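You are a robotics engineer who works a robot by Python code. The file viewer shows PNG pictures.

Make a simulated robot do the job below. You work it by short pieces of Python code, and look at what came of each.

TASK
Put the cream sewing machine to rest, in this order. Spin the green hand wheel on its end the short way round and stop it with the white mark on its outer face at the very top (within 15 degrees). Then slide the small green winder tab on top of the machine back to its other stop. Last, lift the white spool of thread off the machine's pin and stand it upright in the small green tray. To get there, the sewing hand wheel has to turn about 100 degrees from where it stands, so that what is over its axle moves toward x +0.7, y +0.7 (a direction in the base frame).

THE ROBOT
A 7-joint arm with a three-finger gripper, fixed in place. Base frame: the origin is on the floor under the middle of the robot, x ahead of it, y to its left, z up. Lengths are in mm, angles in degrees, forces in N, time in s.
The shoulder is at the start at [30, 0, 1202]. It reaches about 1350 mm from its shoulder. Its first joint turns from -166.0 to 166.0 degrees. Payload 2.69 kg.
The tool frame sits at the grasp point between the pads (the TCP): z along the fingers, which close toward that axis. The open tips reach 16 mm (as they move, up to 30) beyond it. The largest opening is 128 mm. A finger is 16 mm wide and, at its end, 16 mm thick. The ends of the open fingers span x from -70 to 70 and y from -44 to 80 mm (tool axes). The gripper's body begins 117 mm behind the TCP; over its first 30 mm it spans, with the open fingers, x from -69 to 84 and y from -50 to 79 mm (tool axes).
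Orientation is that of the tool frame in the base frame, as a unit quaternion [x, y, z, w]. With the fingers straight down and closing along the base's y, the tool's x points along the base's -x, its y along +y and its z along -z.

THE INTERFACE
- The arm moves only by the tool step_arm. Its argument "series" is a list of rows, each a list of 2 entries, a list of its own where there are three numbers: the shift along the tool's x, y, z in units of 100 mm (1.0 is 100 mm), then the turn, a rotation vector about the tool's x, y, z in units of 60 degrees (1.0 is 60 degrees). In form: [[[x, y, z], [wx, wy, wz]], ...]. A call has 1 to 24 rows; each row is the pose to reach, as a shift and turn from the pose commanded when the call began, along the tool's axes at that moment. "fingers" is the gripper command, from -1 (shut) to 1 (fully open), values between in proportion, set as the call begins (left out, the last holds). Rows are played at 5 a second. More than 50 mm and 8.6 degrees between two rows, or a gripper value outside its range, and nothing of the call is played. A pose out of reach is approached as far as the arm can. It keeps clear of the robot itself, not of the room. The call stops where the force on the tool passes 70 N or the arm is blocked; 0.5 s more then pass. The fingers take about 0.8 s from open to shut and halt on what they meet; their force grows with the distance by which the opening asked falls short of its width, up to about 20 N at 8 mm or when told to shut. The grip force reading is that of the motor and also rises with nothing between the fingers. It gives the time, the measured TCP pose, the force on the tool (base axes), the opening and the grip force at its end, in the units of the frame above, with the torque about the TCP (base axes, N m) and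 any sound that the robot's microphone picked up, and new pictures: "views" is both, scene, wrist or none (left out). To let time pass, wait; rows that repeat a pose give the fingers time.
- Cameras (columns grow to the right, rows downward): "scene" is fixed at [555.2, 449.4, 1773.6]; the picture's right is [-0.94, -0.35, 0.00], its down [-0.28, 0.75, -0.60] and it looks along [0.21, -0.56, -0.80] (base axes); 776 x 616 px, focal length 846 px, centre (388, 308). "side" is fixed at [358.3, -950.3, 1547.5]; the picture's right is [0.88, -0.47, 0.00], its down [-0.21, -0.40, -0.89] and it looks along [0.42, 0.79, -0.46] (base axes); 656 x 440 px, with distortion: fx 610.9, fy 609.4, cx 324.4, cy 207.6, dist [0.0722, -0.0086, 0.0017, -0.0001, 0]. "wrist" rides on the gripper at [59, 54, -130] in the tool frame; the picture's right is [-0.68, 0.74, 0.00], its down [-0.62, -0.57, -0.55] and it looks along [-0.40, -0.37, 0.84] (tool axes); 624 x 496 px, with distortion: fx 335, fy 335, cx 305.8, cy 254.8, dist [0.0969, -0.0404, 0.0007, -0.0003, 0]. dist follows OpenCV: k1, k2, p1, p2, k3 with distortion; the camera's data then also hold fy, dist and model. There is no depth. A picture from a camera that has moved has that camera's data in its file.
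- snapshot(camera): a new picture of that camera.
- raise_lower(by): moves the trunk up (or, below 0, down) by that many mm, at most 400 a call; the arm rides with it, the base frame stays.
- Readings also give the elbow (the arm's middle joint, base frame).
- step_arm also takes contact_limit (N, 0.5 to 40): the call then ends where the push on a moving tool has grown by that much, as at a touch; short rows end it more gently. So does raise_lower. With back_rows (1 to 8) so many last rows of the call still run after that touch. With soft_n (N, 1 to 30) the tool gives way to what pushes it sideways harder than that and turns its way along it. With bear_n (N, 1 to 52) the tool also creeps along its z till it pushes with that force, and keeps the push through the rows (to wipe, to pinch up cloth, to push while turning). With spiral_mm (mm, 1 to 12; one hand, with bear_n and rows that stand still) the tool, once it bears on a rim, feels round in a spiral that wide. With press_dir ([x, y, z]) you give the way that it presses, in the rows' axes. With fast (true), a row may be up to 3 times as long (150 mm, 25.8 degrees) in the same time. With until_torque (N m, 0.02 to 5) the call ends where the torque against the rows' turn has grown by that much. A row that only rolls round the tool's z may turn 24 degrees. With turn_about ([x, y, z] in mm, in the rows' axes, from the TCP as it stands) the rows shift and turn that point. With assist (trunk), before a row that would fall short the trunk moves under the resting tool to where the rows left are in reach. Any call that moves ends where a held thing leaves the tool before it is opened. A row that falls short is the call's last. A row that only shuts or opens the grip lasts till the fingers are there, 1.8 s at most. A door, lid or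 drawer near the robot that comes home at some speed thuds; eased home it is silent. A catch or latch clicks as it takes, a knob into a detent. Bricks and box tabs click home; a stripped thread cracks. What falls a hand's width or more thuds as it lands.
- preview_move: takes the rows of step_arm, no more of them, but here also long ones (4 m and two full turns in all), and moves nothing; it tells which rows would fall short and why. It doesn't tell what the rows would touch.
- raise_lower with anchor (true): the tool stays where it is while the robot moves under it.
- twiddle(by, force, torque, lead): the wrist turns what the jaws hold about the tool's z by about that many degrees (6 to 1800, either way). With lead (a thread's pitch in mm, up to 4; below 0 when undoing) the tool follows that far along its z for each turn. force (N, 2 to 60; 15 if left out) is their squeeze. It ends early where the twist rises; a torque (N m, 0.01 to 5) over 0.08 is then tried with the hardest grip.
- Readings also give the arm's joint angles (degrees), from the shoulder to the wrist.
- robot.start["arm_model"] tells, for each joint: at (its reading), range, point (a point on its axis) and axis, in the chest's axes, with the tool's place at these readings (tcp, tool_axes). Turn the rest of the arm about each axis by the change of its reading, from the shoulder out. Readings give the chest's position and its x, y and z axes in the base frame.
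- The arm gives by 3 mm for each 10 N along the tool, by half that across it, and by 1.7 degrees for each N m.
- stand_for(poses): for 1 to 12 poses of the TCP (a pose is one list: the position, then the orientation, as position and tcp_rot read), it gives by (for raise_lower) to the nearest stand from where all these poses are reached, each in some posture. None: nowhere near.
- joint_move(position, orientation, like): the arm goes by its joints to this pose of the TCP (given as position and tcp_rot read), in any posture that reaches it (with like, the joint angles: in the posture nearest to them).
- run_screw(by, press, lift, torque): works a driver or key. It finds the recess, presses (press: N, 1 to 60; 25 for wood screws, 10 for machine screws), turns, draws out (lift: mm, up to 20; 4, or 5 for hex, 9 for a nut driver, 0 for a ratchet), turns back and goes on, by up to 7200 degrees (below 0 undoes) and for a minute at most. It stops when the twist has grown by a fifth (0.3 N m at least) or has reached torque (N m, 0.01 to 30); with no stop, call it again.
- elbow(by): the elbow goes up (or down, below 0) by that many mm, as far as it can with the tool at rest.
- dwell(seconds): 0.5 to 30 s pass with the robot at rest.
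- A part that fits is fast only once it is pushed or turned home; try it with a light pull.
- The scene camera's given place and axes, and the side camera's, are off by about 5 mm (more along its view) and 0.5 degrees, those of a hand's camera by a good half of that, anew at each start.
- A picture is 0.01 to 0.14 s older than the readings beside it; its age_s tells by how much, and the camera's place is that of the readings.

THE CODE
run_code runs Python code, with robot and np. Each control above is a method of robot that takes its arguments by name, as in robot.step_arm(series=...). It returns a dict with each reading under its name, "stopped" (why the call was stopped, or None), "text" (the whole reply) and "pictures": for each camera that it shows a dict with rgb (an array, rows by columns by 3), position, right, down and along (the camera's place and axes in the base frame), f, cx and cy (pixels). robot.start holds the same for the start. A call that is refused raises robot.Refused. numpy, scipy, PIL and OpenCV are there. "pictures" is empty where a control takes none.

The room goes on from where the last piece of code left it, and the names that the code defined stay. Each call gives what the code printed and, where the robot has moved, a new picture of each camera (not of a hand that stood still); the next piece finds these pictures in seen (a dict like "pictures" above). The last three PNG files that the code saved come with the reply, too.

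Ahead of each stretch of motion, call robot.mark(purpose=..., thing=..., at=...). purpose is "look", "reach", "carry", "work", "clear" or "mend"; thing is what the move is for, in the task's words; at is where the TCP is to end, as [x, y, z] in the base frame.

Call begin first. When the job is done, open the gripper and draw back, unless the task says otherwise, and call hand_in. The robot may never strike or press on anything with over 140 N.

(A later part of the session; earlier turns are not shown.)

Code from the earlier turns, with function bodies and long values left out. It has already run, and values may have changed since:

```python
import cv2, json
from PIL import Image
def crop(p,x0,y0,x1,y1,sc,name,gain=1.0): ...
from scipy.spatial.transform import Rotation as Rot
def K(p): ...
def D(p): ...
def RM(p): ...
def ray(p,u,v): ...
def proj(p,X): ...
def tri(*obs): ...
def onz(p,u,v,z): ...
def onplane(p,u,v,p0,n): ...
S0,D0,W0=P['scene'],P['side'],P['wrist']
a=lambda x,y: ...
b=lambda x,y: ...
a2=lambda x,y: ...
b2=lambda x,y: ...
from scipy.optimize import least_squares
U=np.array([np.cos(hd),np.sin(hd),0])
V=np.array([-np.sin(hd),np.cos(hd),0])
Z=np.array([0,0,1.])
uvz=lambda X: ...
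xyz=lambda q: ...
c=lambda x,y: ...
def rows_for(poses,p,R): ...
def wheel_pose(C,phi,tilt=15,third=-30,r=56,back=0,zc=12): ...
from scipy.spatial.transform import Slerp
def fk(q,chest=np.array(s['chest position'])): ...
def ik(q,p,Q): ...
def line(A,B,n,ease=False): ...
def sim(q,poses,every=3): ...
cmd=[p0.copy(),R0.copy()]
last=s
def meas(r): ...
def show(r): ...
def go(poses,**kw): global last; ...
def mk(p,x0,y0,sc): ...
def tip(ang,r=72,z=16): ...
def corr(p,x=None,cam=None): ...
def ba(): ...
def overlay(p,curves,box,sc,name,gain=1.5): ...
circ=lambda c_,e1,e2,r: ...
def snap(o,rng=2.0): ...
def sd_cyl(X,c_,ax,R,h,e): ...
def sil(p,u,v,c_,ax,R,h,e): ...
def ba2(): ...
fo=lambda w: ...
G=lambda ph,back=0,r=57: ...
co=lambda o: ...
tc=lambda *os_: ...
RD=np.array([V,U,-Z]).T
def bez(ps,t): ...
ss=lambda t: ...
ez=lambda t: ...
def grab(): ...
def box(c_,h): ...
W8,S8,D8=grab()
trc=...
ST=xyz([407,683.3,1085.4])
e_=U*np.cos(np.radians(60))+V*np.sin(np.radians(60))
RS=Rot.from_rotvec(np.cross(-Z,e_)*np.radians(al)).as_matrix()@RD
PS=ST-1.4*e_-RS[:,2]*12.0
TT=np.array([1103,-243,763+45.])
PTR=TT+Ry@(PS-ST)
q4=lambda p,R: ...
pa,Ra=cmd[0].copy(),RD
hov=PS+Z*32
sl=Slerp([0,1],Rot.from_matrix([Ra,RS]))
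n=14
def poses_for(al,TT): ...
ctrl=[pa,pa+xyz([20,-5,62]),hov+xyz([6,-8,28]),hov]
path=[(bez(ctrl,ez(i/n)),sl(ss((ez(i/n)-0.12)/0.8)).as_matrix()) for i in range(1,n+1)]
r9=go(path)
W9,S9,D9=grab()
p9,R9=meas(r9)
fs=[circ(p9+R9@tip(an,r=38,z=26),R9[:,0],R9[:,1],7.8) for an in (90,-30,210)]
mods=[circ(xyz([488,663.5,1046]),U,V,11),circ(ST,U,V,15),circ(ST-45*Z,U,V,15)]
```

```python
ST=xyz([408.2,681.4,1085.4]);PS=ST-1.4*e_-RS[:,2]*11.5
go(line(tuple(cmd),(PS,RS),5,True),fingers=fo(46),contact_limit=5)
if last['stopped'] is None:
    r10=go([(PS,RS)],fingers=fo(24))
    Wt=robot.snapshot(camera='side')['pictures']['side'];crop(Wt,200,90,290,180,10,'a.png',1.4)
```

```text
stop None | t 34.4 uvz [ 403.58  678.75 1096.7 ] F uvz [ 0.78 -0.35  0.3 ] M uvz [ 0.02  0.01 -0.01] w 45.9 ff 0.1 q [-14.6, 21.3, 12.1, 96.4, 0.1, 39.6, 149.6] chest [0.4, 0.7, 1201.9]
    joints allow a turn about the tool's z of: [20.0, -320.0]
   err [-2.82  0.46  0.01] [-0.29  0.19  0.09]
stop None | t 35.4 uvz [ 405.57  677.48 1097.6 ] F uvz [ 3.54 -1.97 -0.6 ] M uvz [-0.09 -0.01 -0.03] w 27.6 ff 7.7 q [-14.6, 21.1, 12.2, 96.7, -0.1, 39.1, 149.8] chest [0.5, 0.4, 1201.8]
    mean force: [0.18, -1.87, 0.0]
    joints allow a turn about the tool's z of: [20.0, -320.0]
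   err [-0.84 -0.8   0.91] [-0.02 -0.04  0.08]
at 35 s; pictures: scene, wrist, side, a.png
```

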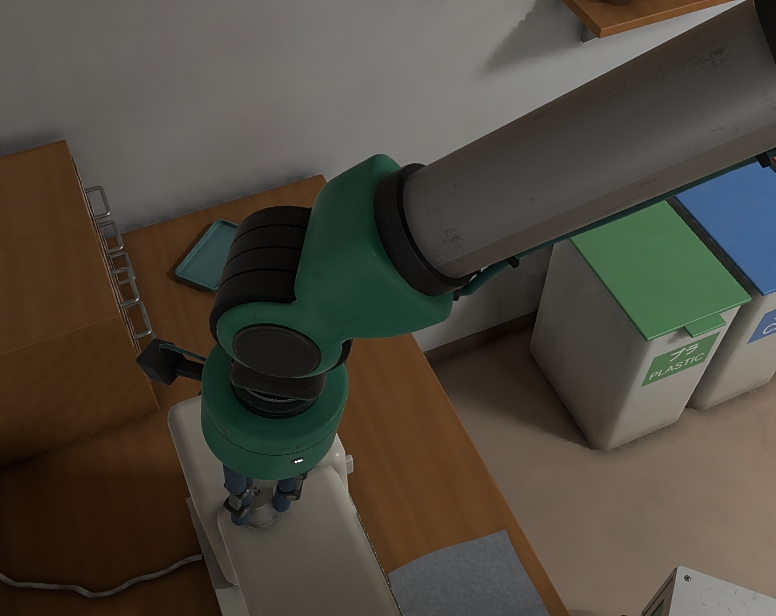

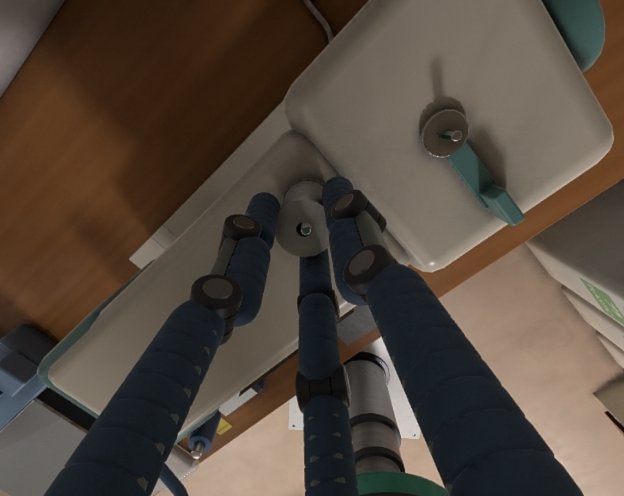

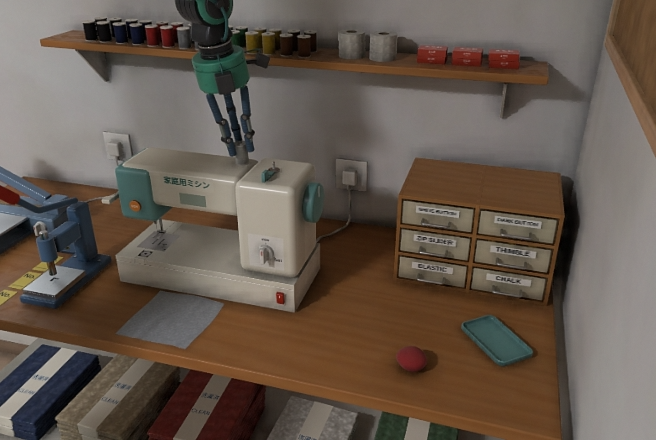

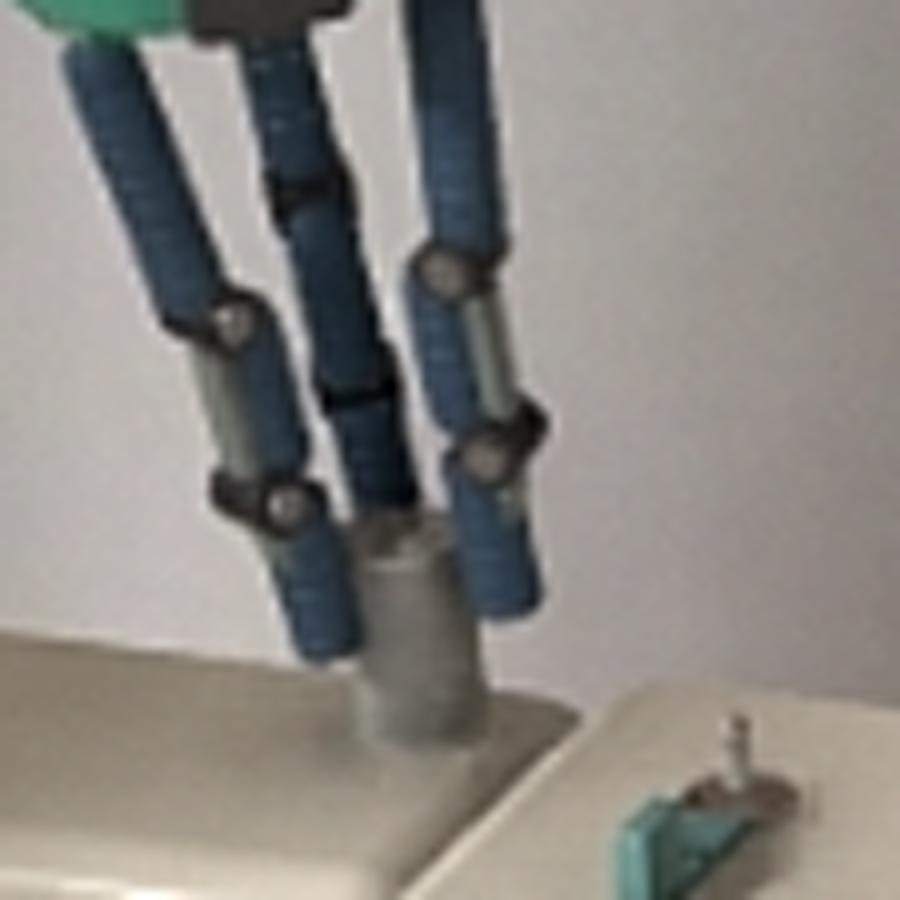

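```python
W10,S10,D10=grab();p10,R10=meas(r10)
robot.mark(purpose='carry',thing='white spool of thread',at=list(map(float,PTR)))
up=PS+Z*66+xyz([0,-0.3,0])
r11=go(line(tuple(cmd),(up,RS),10,True),contact_limit=7)
Wt=robot.snapshot(camera='side')['pictures']['side'];crop(Wt,200,80,290,180,10,'a.png',1.4)
```

```text
stop None | t 38.5 uvz [ 404.43  678.19 1162.8 ] F uvz [ 0.5  -0.07 -0.1 ] M uvz [-0.01 -0.04 -0.02] w 26.8 ff 5.6 q [-14.6, 18.6, 10.0, 95.2, 0.0, 45.4, 149.8] chest [0.5, 0.6, 1201.9]
    joints allow a turn about the tool's z of: [20.0, -320.0]
   err [-1.97  0.2   0.11] [-0.23  0.05  0.08]
at 39 s; pictures: scene, wrist, side, a.png
```

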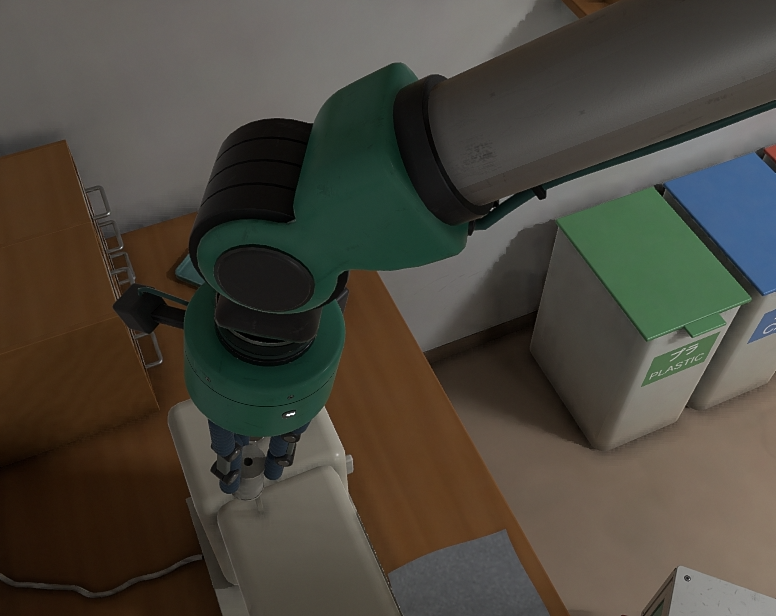

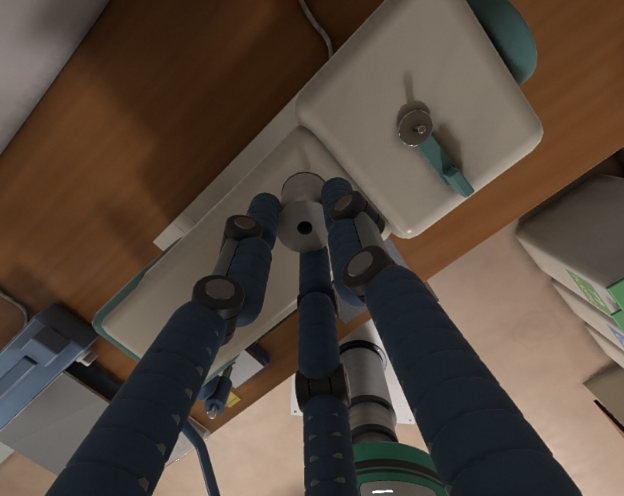

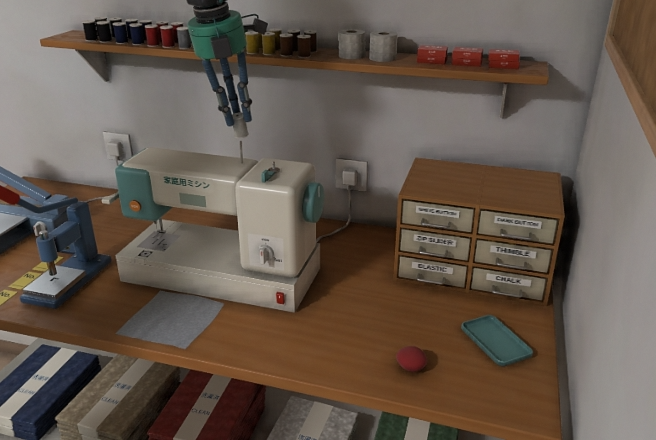

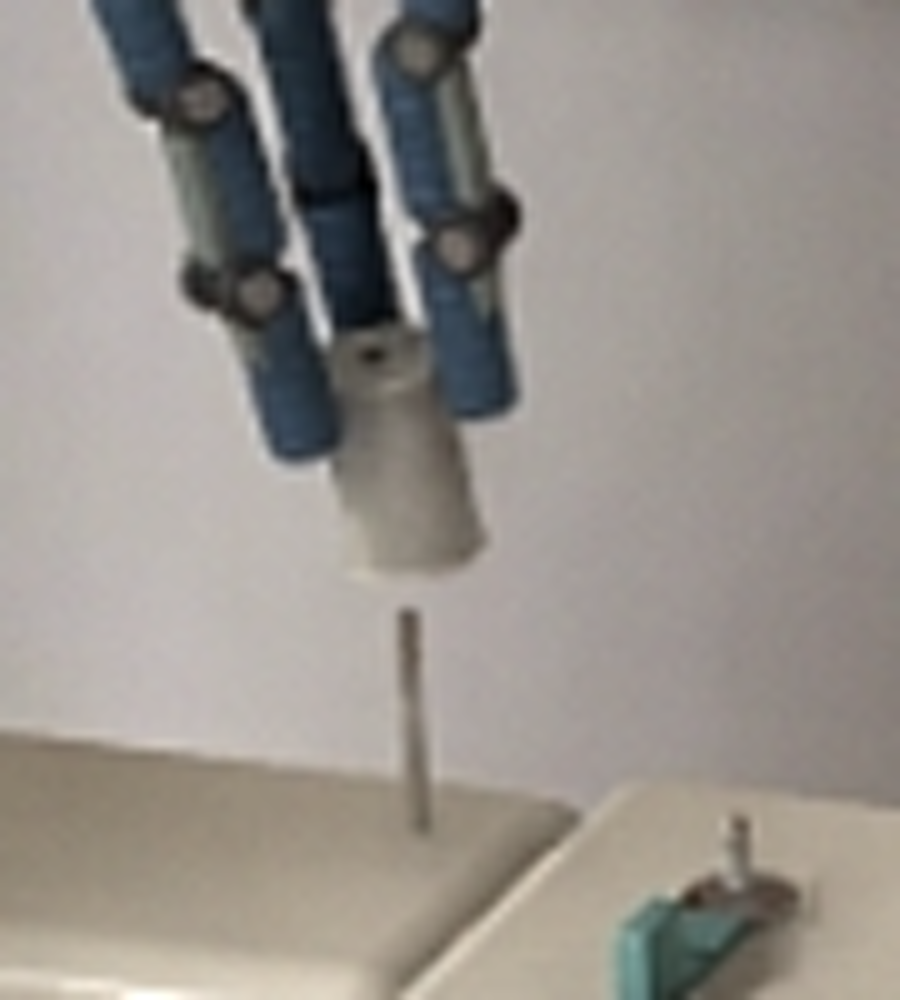

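```python
W11,S11,D11=grab();p11,R11=meas(r11);Wt['cam']='side'
d11=mk(Wt,200,80,10)
top=tri(co(d11(373,356)),co((W11,305,228)),co((S11,248.5,461.5)));print(top[1],'top in tool',R11.T@(top[0]-p11))
sp_=[snap(o,1.2) for o in [d11(470,460),d11(483,520),d11(450,568),d11(400,579),(W11,302,172.3),(W11,285,180.5),(W11,319,177.5),(W11,280.5,192)]]
def res(x):
    ax=R11@np.array([x[0],x[1],1]);ax/=np.linalg.norm(ax)
    return [sil(*co(o),top[0]+ax*22.5,ax,14.6,22.5,0.5) for o in sp_]
o=least_squares(res,[0.01,0.01]);print(np.degrees(o.x),o.fun)
axT=np.array([*o.x,1]);axT/=np.linalg.norm(axT)
overlay(corr(W11),[circ(top[0]+R11@axT*h_,R11[:,0],R11[:,1],14.8) for h_ in(0,45)],(240,150,370,280),7,'a.png',1.8)
# tray frame
tcn=np.mean(trc,0);tl=(trc[2]+trc[3]-trc[0]-trc[1])/2;tw=(trc[0]+trc[3]-trc[1]-trc[2])/2
print(tcn,tl,tw)
B=np.array([1102,-236,763.])
overlay(corr(S0),[circ(B,U,V,15)],(160,200,280,310),7,'b.png',1.6)
overlay(corr(D0),[circ(B,U,V,15)],(450,300,550,380),8,'c.png',1.5)
```

```text
[0.1, 1.2, 1.2] top in tool [ 0.57 -2.1  17.29]
[-2.21 -0.5 ] [-0.2  -0.07 -0.39 -0.9  -0.02 -0.17  0.16  0.25]
[1107.27 -262.27  772.51] [  9.5  122.58  -1.17] [71.6  -4.68  2.23]
at 39 s; pictures: a.png, b.png, c.png
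```

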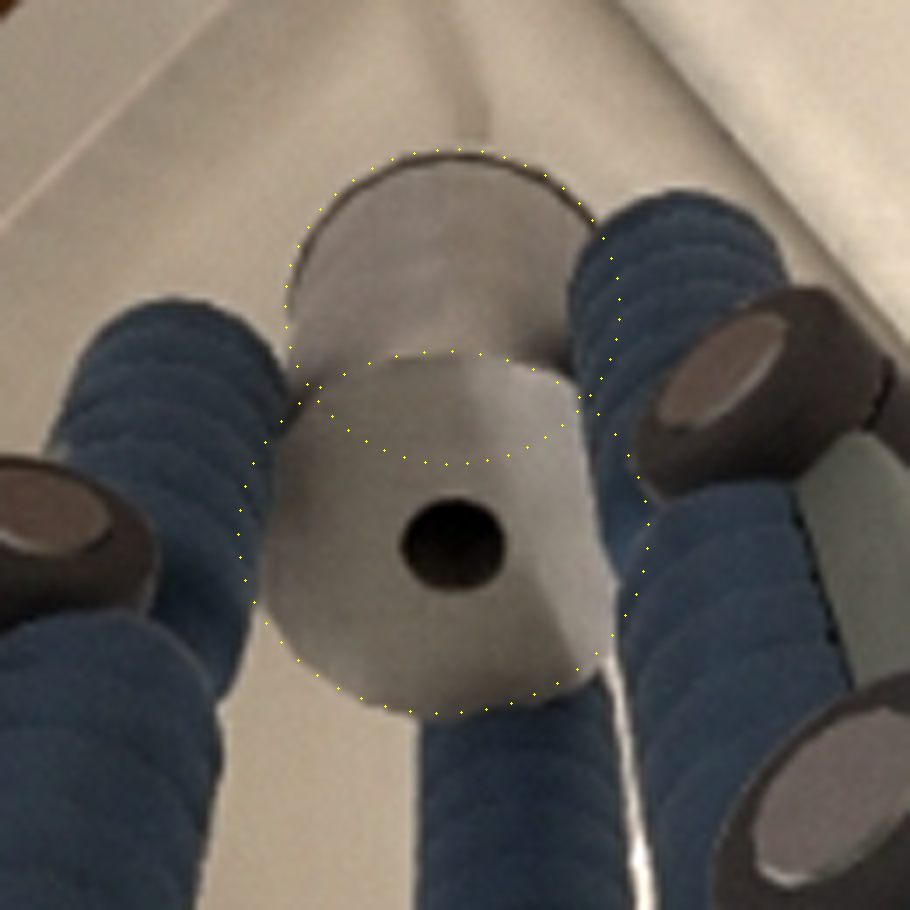

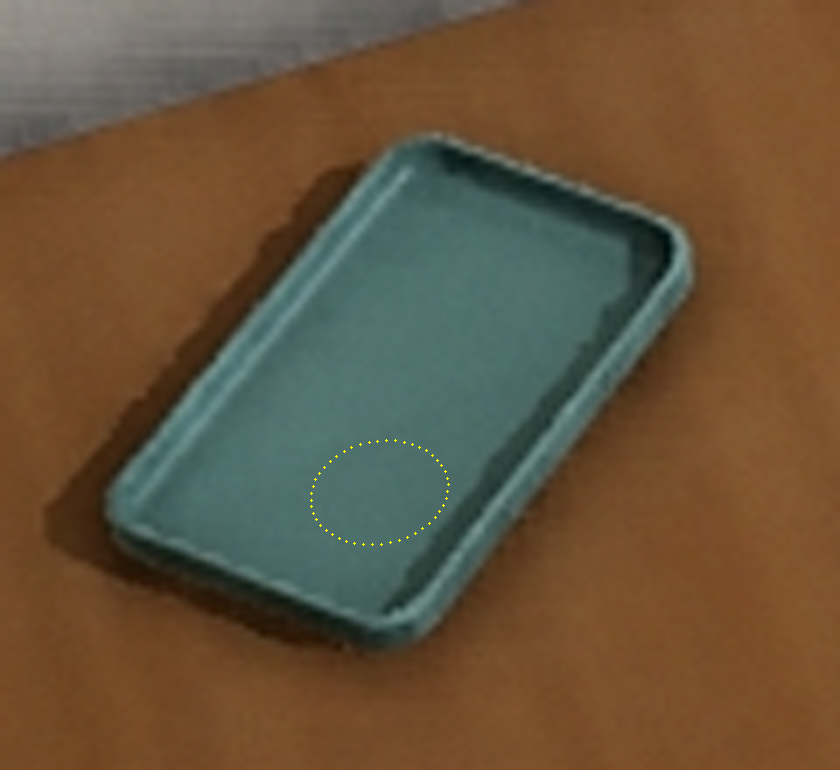

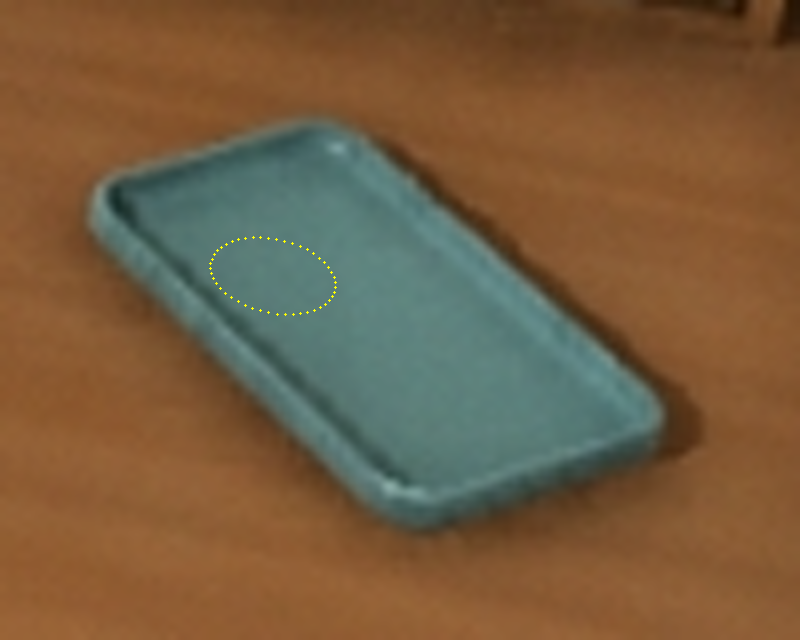

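```python
botT=np.array([0.3,-1,17])+45*axT
def place_pose(B,al):
    Rs=Rot.from_rotvec(np.cross(-Z,e_)*np.radians(al)).as_matrix()@RD
    Ry=Rot.from_euler('z',np.arctan2(B[1],B[0]-30)-np.arctan2(e_[1],e_[0])).as_matrix()
    R=Ry@Rs;return B-R@botT,R
B=np.array([1101,-235,764.5]);PP,RP=place_pose(B,7.3)
print('spool lean',np.degrees(np.arccos(-(RP@axT)[2])),'wrist',np.linalg.norm(PP-280*RP[:,2]-[30.5,.5,1202]),uvz(PP))
pa,Ra=cmd[0].copy(),cmd[1].copy();hov=PP+Z*28
ctrl=[pa,xyz([680,640,1185]),hov+xyz([-30,-20,230]),hov]
sl=Slerp([0,1],Rot.from_matrix([Ra,RP]));n=24
e2=lambda t:0.25*t+0.75*ss(t)
path=[(bez(ctrl,e2(i/n)),sl(min(1,e2(i/n))).as_matrix()) for i in range(1,n+1)]
steps=np.linalg.norm(np.diff([pa]+[p for p,R in path],axis=0),axis=1)
wr=[np.linalg.norm(p-280*R[:,2]-[30.5,.5,1202]) for p,R in path]
cam=np.array([uvz(p+R@np.array([78,71,-140])) for p,R in path]);bot=np.array([uvz(p+R@botT) for p,R in path])
print(steps.max(),max(wr));print(np.c_[bot,cam][1::2].round(0))
pv=robot.preview_move(series=rows_for(path[1::2]+[(PP-8*Z,RP)],*cmd))['text'];print(pv)
clear=all(b_[2]>1085 for b_ in bot if b_[0]<610) and all(c_[1]<700 or c_[2]>1030 for c_ in cam)
if pv.startswith('every') and steps.max()<50 and clear:
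    robot.mark(purpose='carry',thing='white spool of thread',at=list(map(float,PP)))
    r12=go(path)
    Wt=robot.snapshot(camera='side')['pictures']['side'];crop(Wt,430,270,550,380,8,'a.png',1.5)
```

```text
spool lean 5.184542713950301 wrist 1059.115630642795 [937.81 612.01 826.21]
38.71744267122614 1056.8909625726506
[[ 440.  683. 1103.  493.  726. 1322.]
 [ 489.  675. 1104.  545.  718. 1322.]
 [ 553.  665. 1101.  611.  706. 1319.]
 [ 625.  653. 1091.  686.  693. 1308.]
 [ 699.  641. 1072.  763.  679. 1288.]
 [ 768.  630. 1042.  835.  665. 1258.]
 [ 828.  620. 1002.  898.  653. 1217.]
 [ 875.  614.  955.  947.  645. 1169.]
 [ 908.  612.  904.  983.  640. 1119.]
 [ 928.  612.  856. 1005.  638. 1070.]
 [ 939.  614.  817. 1016.  638. 1030.]
 [ 943.  616.  792. 1021.  639. 1006.]]
every row is in reach
stop None | t 43.8 uvz [934.5  612.37 853.7 ] F uvz [ 0.43 -0.28 -0.1 ] M uvz [0.03 0.03 0.01] w 26.8 ff 5.0 q [12.3, 83.3, -2.5, 25.7, -0.1, 66.3, 150.0] chest [0.6, 0.6, 1201.9]
    joints allow a turn about the tool's z of: [20.0, -320.0]
   err [-3.31  0.36 -0.51] [-0.2  -0.01  0.12]
at 44 s; pictures: scene, wrist, side, a.png
```

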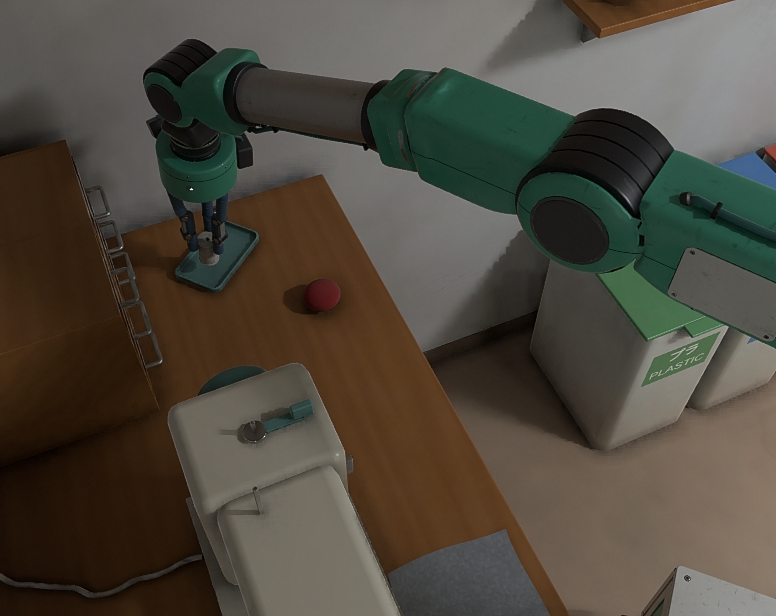

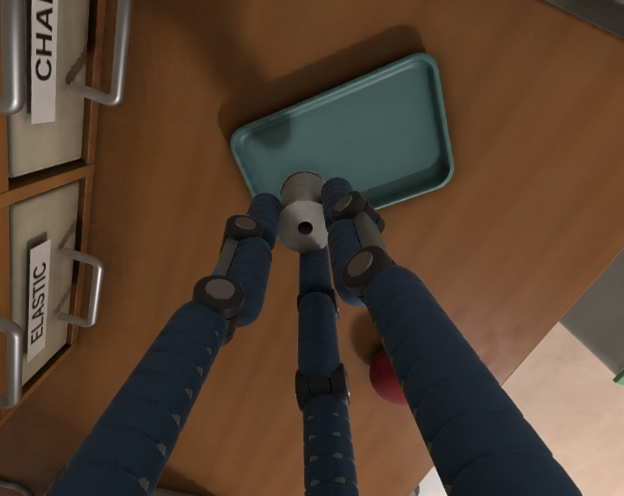

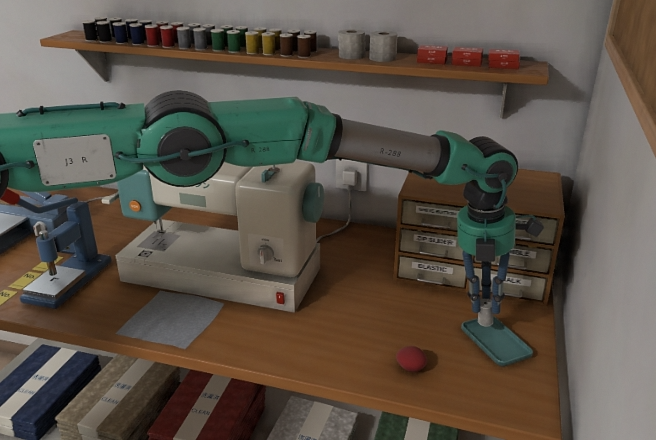

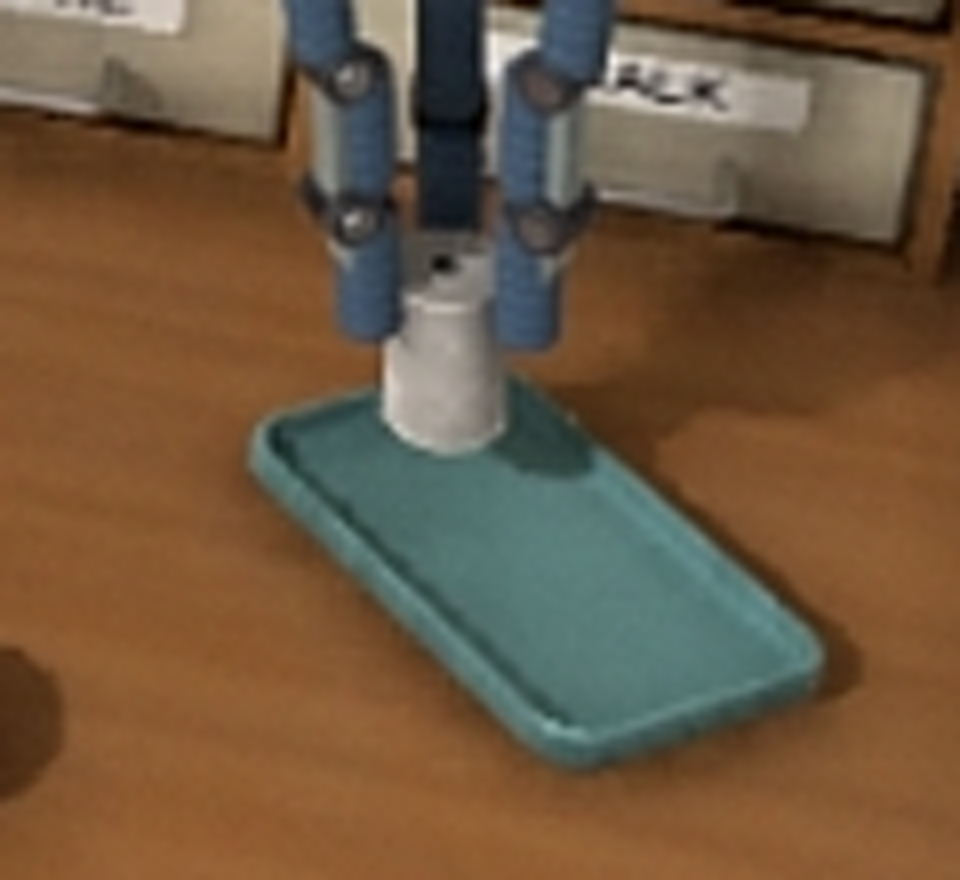

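```python
W12,S12,D12=grab();p12,R12=meas(r12)
print([onz(corr(W12),*q_,772) for q_ in [(232,137),(430,54),(452,178),(400,203),(330,90)]],p12+R12@botT)
tgt=PP+3*U
poses=[(hov+U*1.5-Z*6,RP),(hov+U*3-Z*12,RP)]+[(tgt+Z*h_,RP) for h_ in (11,7,4.5,3,1.5,0,-1.5,-3,-4.5,-6,-7.5,-9)]
r13=go(poses,contact_limit=2.5)
print('bottom',meas(r13)[0]+meas(r13)[1]@botT)
Wt=robot.snapshot(camera='side')['pictures']['side'];crop(Wt,430,270,550,380,8,'a.png',1.5)
Wt=robot.snapshot(camera='scene')['pictures']['scene'];crop(Wt,160,200,280,310,8,'b.png',1.6)
```

```text
[array([1146.34, -202.97,  772.  ]), array([1137.08, -325.45,  772.  ]), array([1064.04, -320.69,  772.  ]), array([1061.88, -285.55,  772.  ]), array([1144.71, -268.74,  772.  ])] [1098.77 -232.54  791.98]
stop stopped in row 10: the force on the tool changed by as much as was asked; the commanded pose now lies on the row's line, as far along as the tool got | t 46.4 uvz [938.88 612.81 827.8 ] F uvz [0.07 0.78 0.9 ] M uvz [ 0.02  0.04 -0.01] w 26.8 ff 5.5 q [12.4, 87.9, -4.0, 21.4, -0.1, 67.5, 149.9] chest [0.6, 0.6, 1201.9]
    joints allow a turn about the tool's z of: [20.0, -320.0]
    stopped in row 10: the force on the tool changed by as much as was asked; the commanded pose now lies on the row's line, as far along as the tool got
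   err [-1.93  0.8  10.59] [-0.2  -0.01  0.12]
bottom [1102.17 -235.34  766.08]
at 46 s; pictures: scene, wrist, side, a.png, b.png
```

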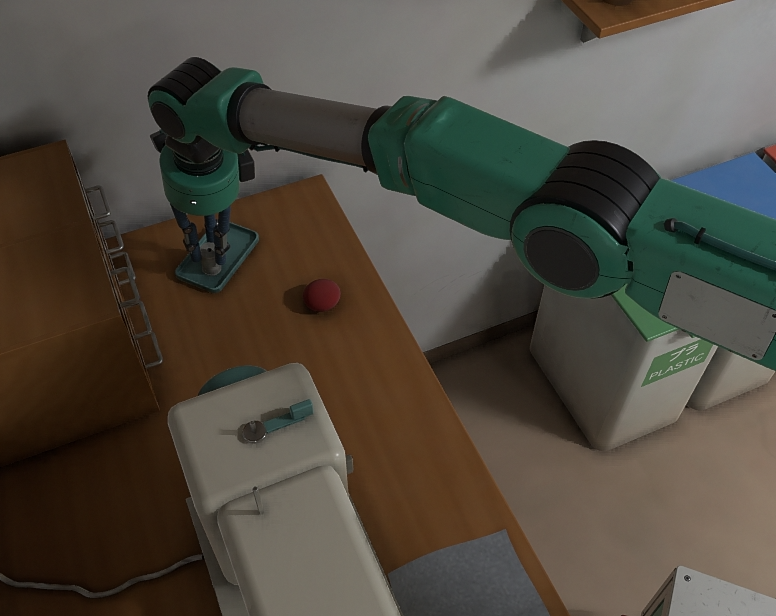

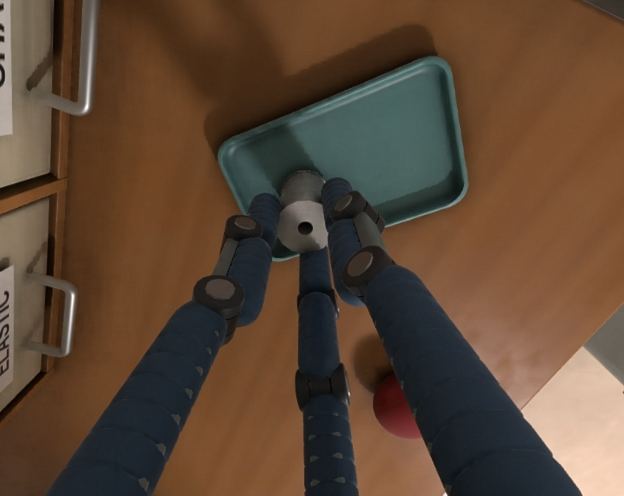

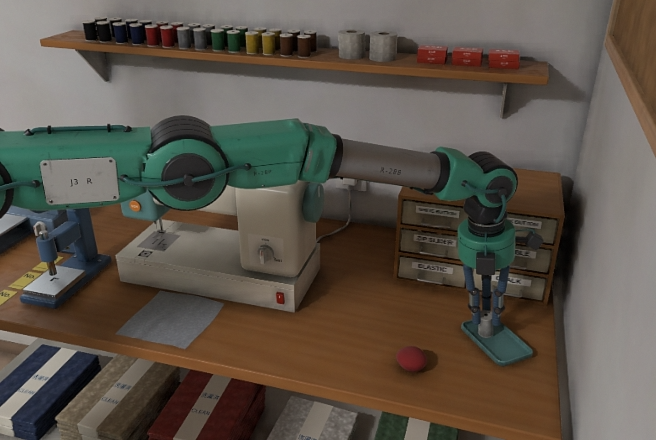

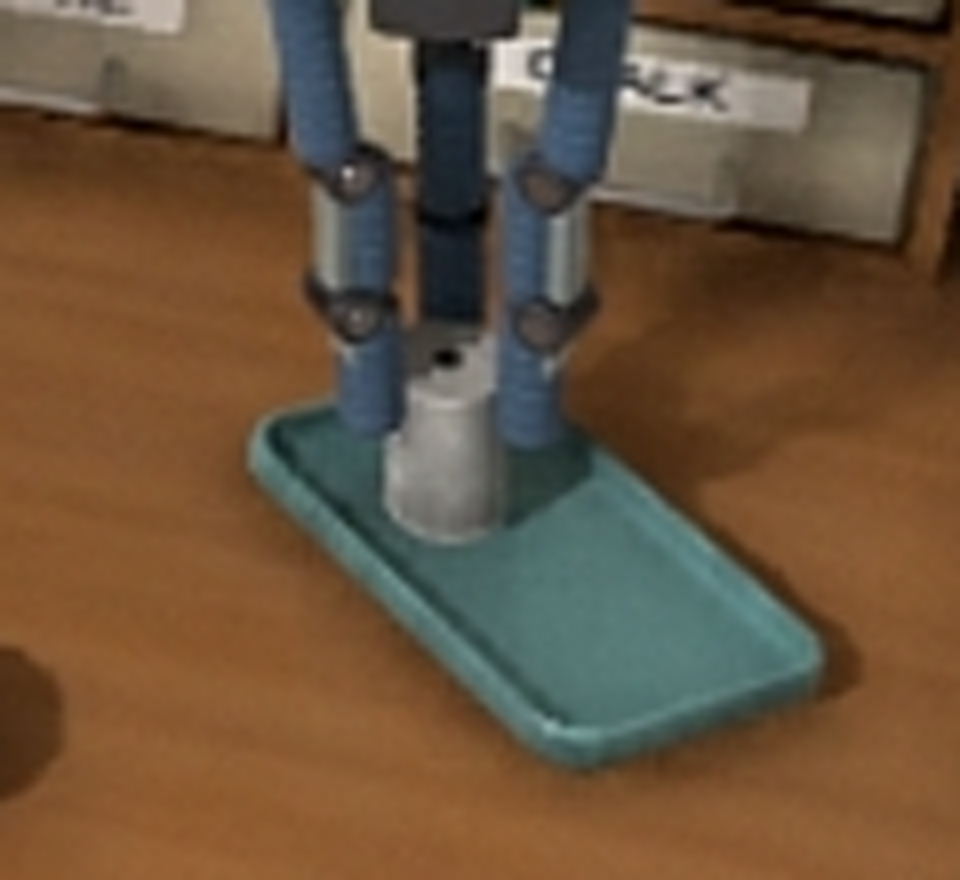

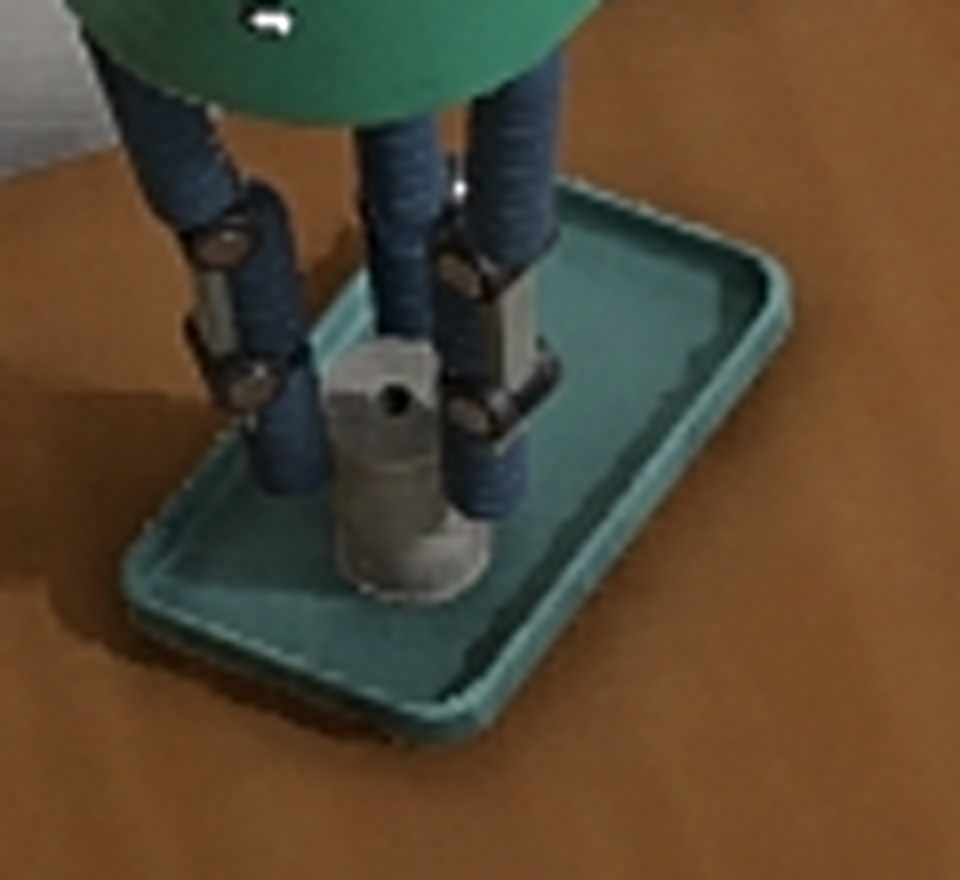

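```python
cmd[1]=RP
pa=cmd[0].copy();end=pa+np.array([-110,15,190])
robot.mark(purpose='clear',thing='white spool of thread',at=list(map(float,end)))
r14=go([(pa,RP)],fingers=fo(44),views='wrist')
Image.fromarray(r14['pictures']['wrist']['rgb']).save('a.png')
if r14['gripper_width']>40 and r14['finger_force']<1.5:
    ctrl=[pa,pa+np.array([-4,1,110]),end];n=12
    path=[(bez(ctrl,ez(i/n)),RP) for i in range(1,n+1)]
    r15=go(path,fingers=1.0)
```

```text
stop None | t 47.1 uvz [940.87 612.53 827.3 ] F uvz [-0.29  0.71  0.5 ] M uvz [ 0.01  0.03 -0.01] w 44.5 ff 0.0 q [12.4, 88.1, -4.1, 21.2, -0.1, 67.6, 149.9] chest [0.7, 0.5, 1201.9]
    mean force: [0.15, 0.36, 0.74]
    joints allow a turn about the tool's z of: [20.0, -320.0]
   err [ 1.98 -0.28 -0.5 ] [-0.2  -0.01  0.12]
stop None | t 50.1 uvz [ 850.24  544.83 1016.8 ] F uvz [-0.99  0.28  1.  ] M uvz [ 0.01 -0.01 -0.04] w 128.0 ff 0.0 q [12.8, 50.3, 8.3, 57.9, -0.4, 56.3, 149.6] chest [0.5, 0.6, 1201.8]
    joints allow a turn about the tool's z of: [20.0, -320.0]
   err [-0.49 -0.5  -1.  ] [-0.36 -0.03  0.11]
at 50 s; pictures: scene, wrist, side, a.png
```

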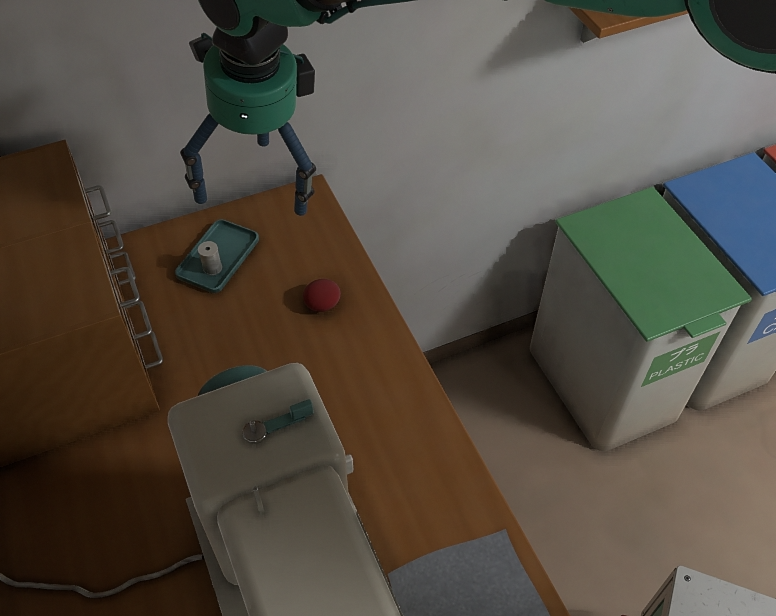

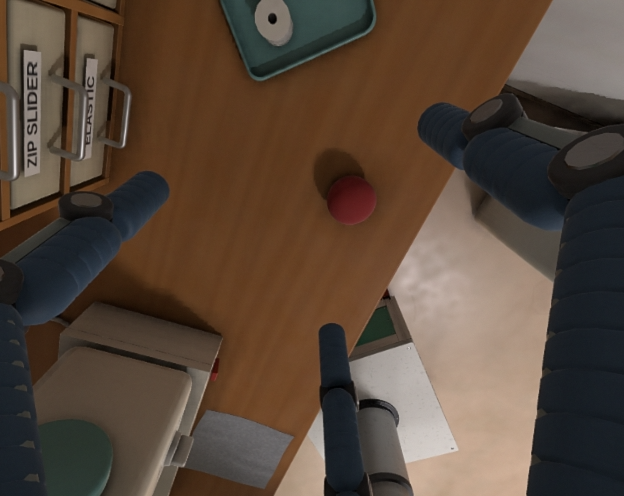

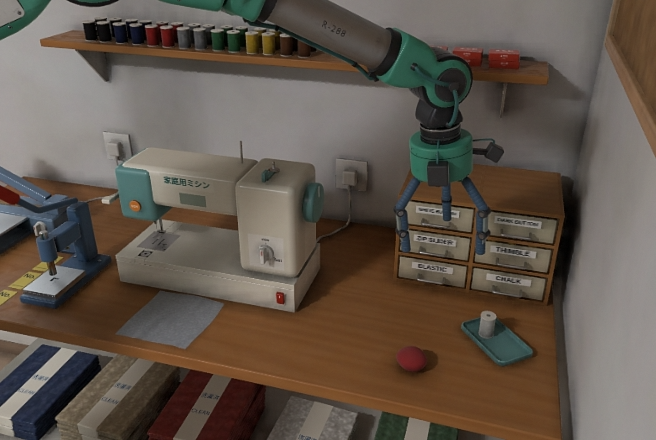

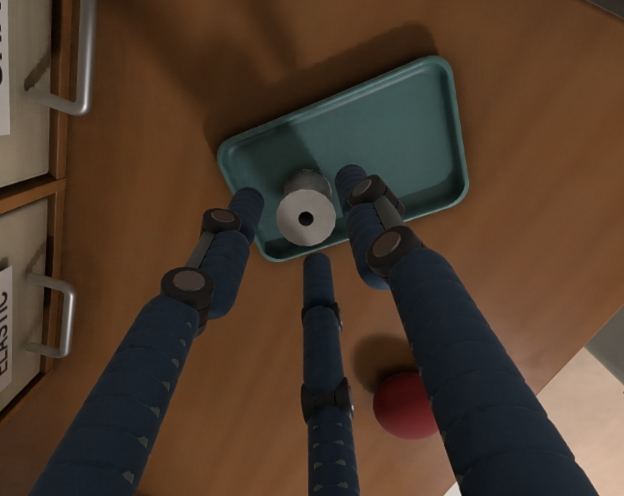

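```python
WF,SF,DF=grab()
def cmpim(ps,box,sc,name,g):
    x0,y0,x1,y1=box;im=np.hstack([p['rgb'][y0:y1,x0:x1] for p in ps])
    Image.fromarray(cv2.resize(np.clip(im*g,0,255).astype(np.uint8),None,fx=sc,fy=sc,interpolation=cv2.INTER_CUBIC)).save(name)
cmpim([S0,S8,SF],(225,375,325,460),5,'a.png',1.7)
cmpim([D0,DF],(230,135,335,315),6,'b.png',1.6)
crop(DF,450,295,545,375,9,'c.png',1.6)
```

```text
at 50 s; pictures: a.png, b.png, c.png
```

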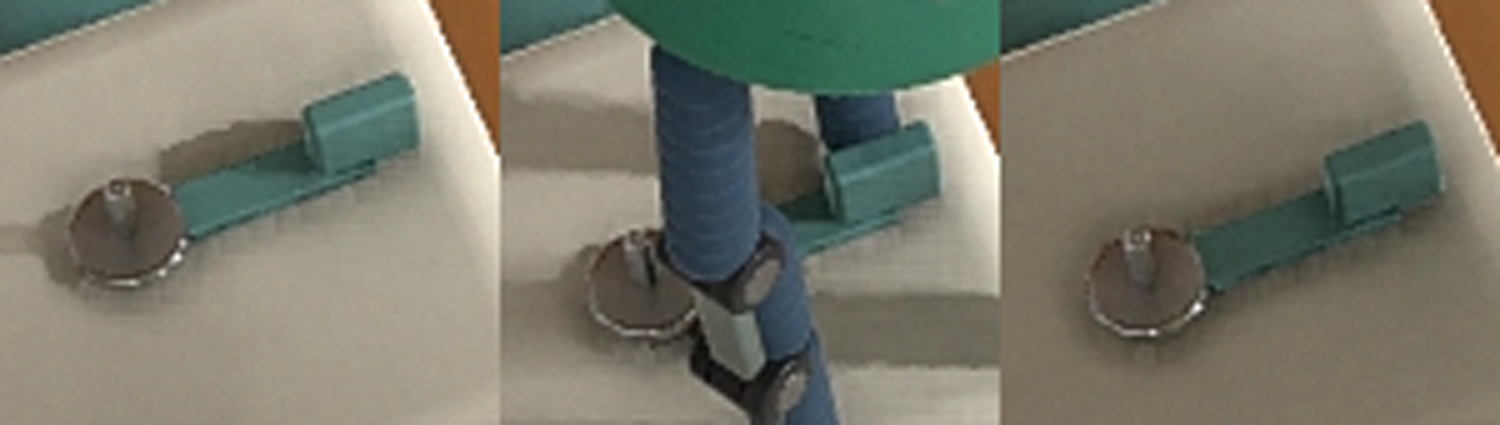

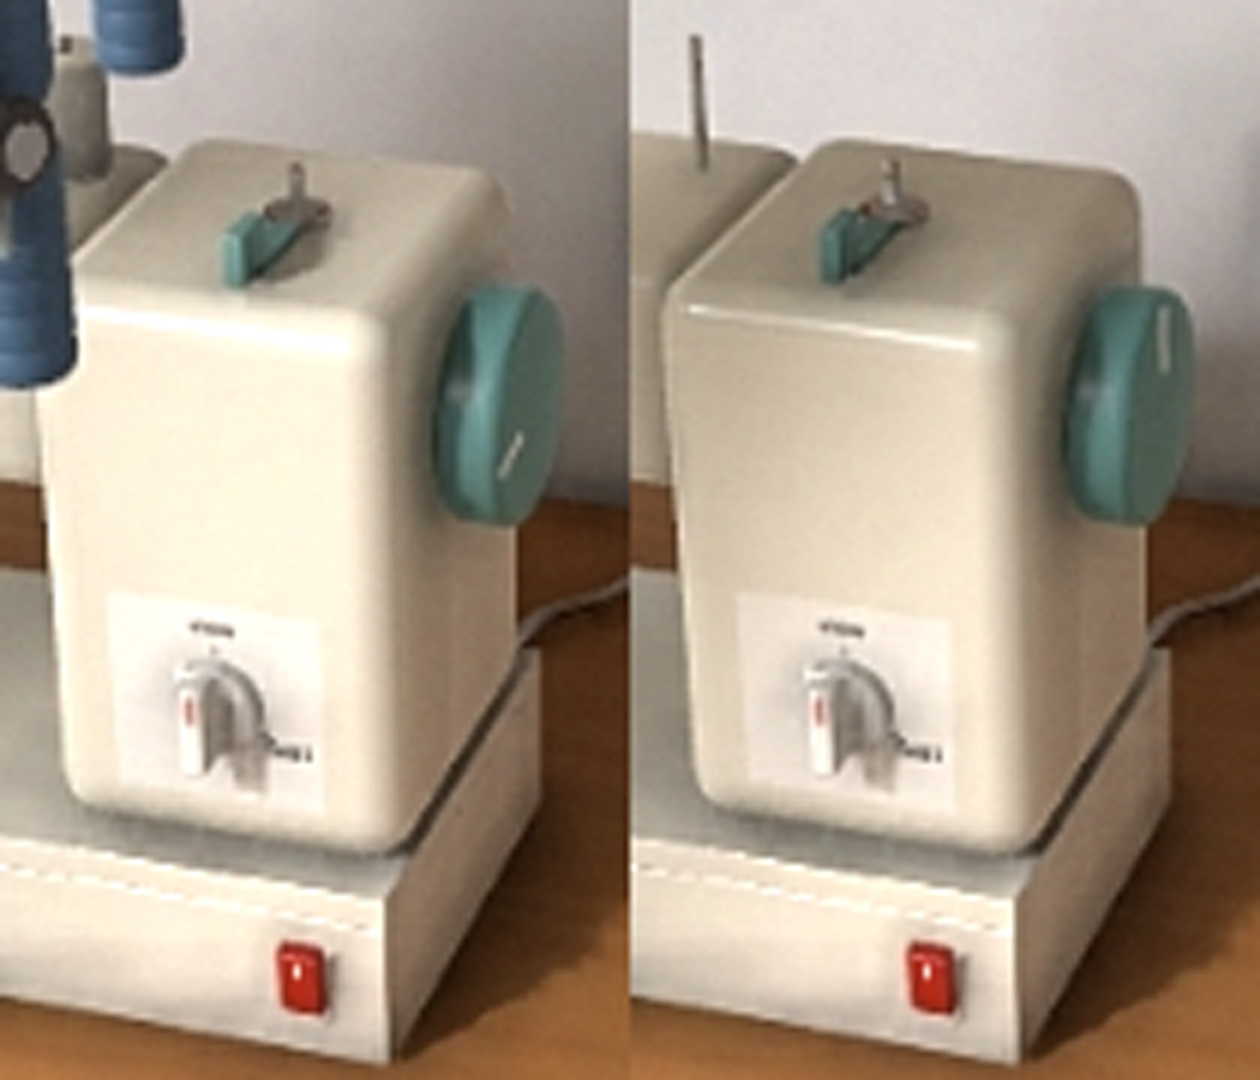

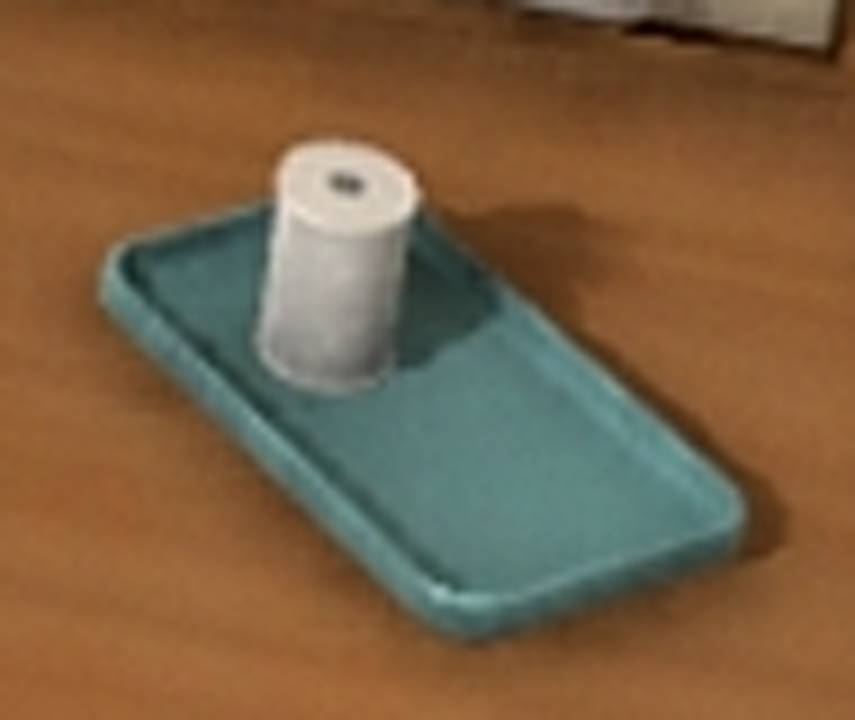

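Request:
hand_in()

```text
Handed in.
```

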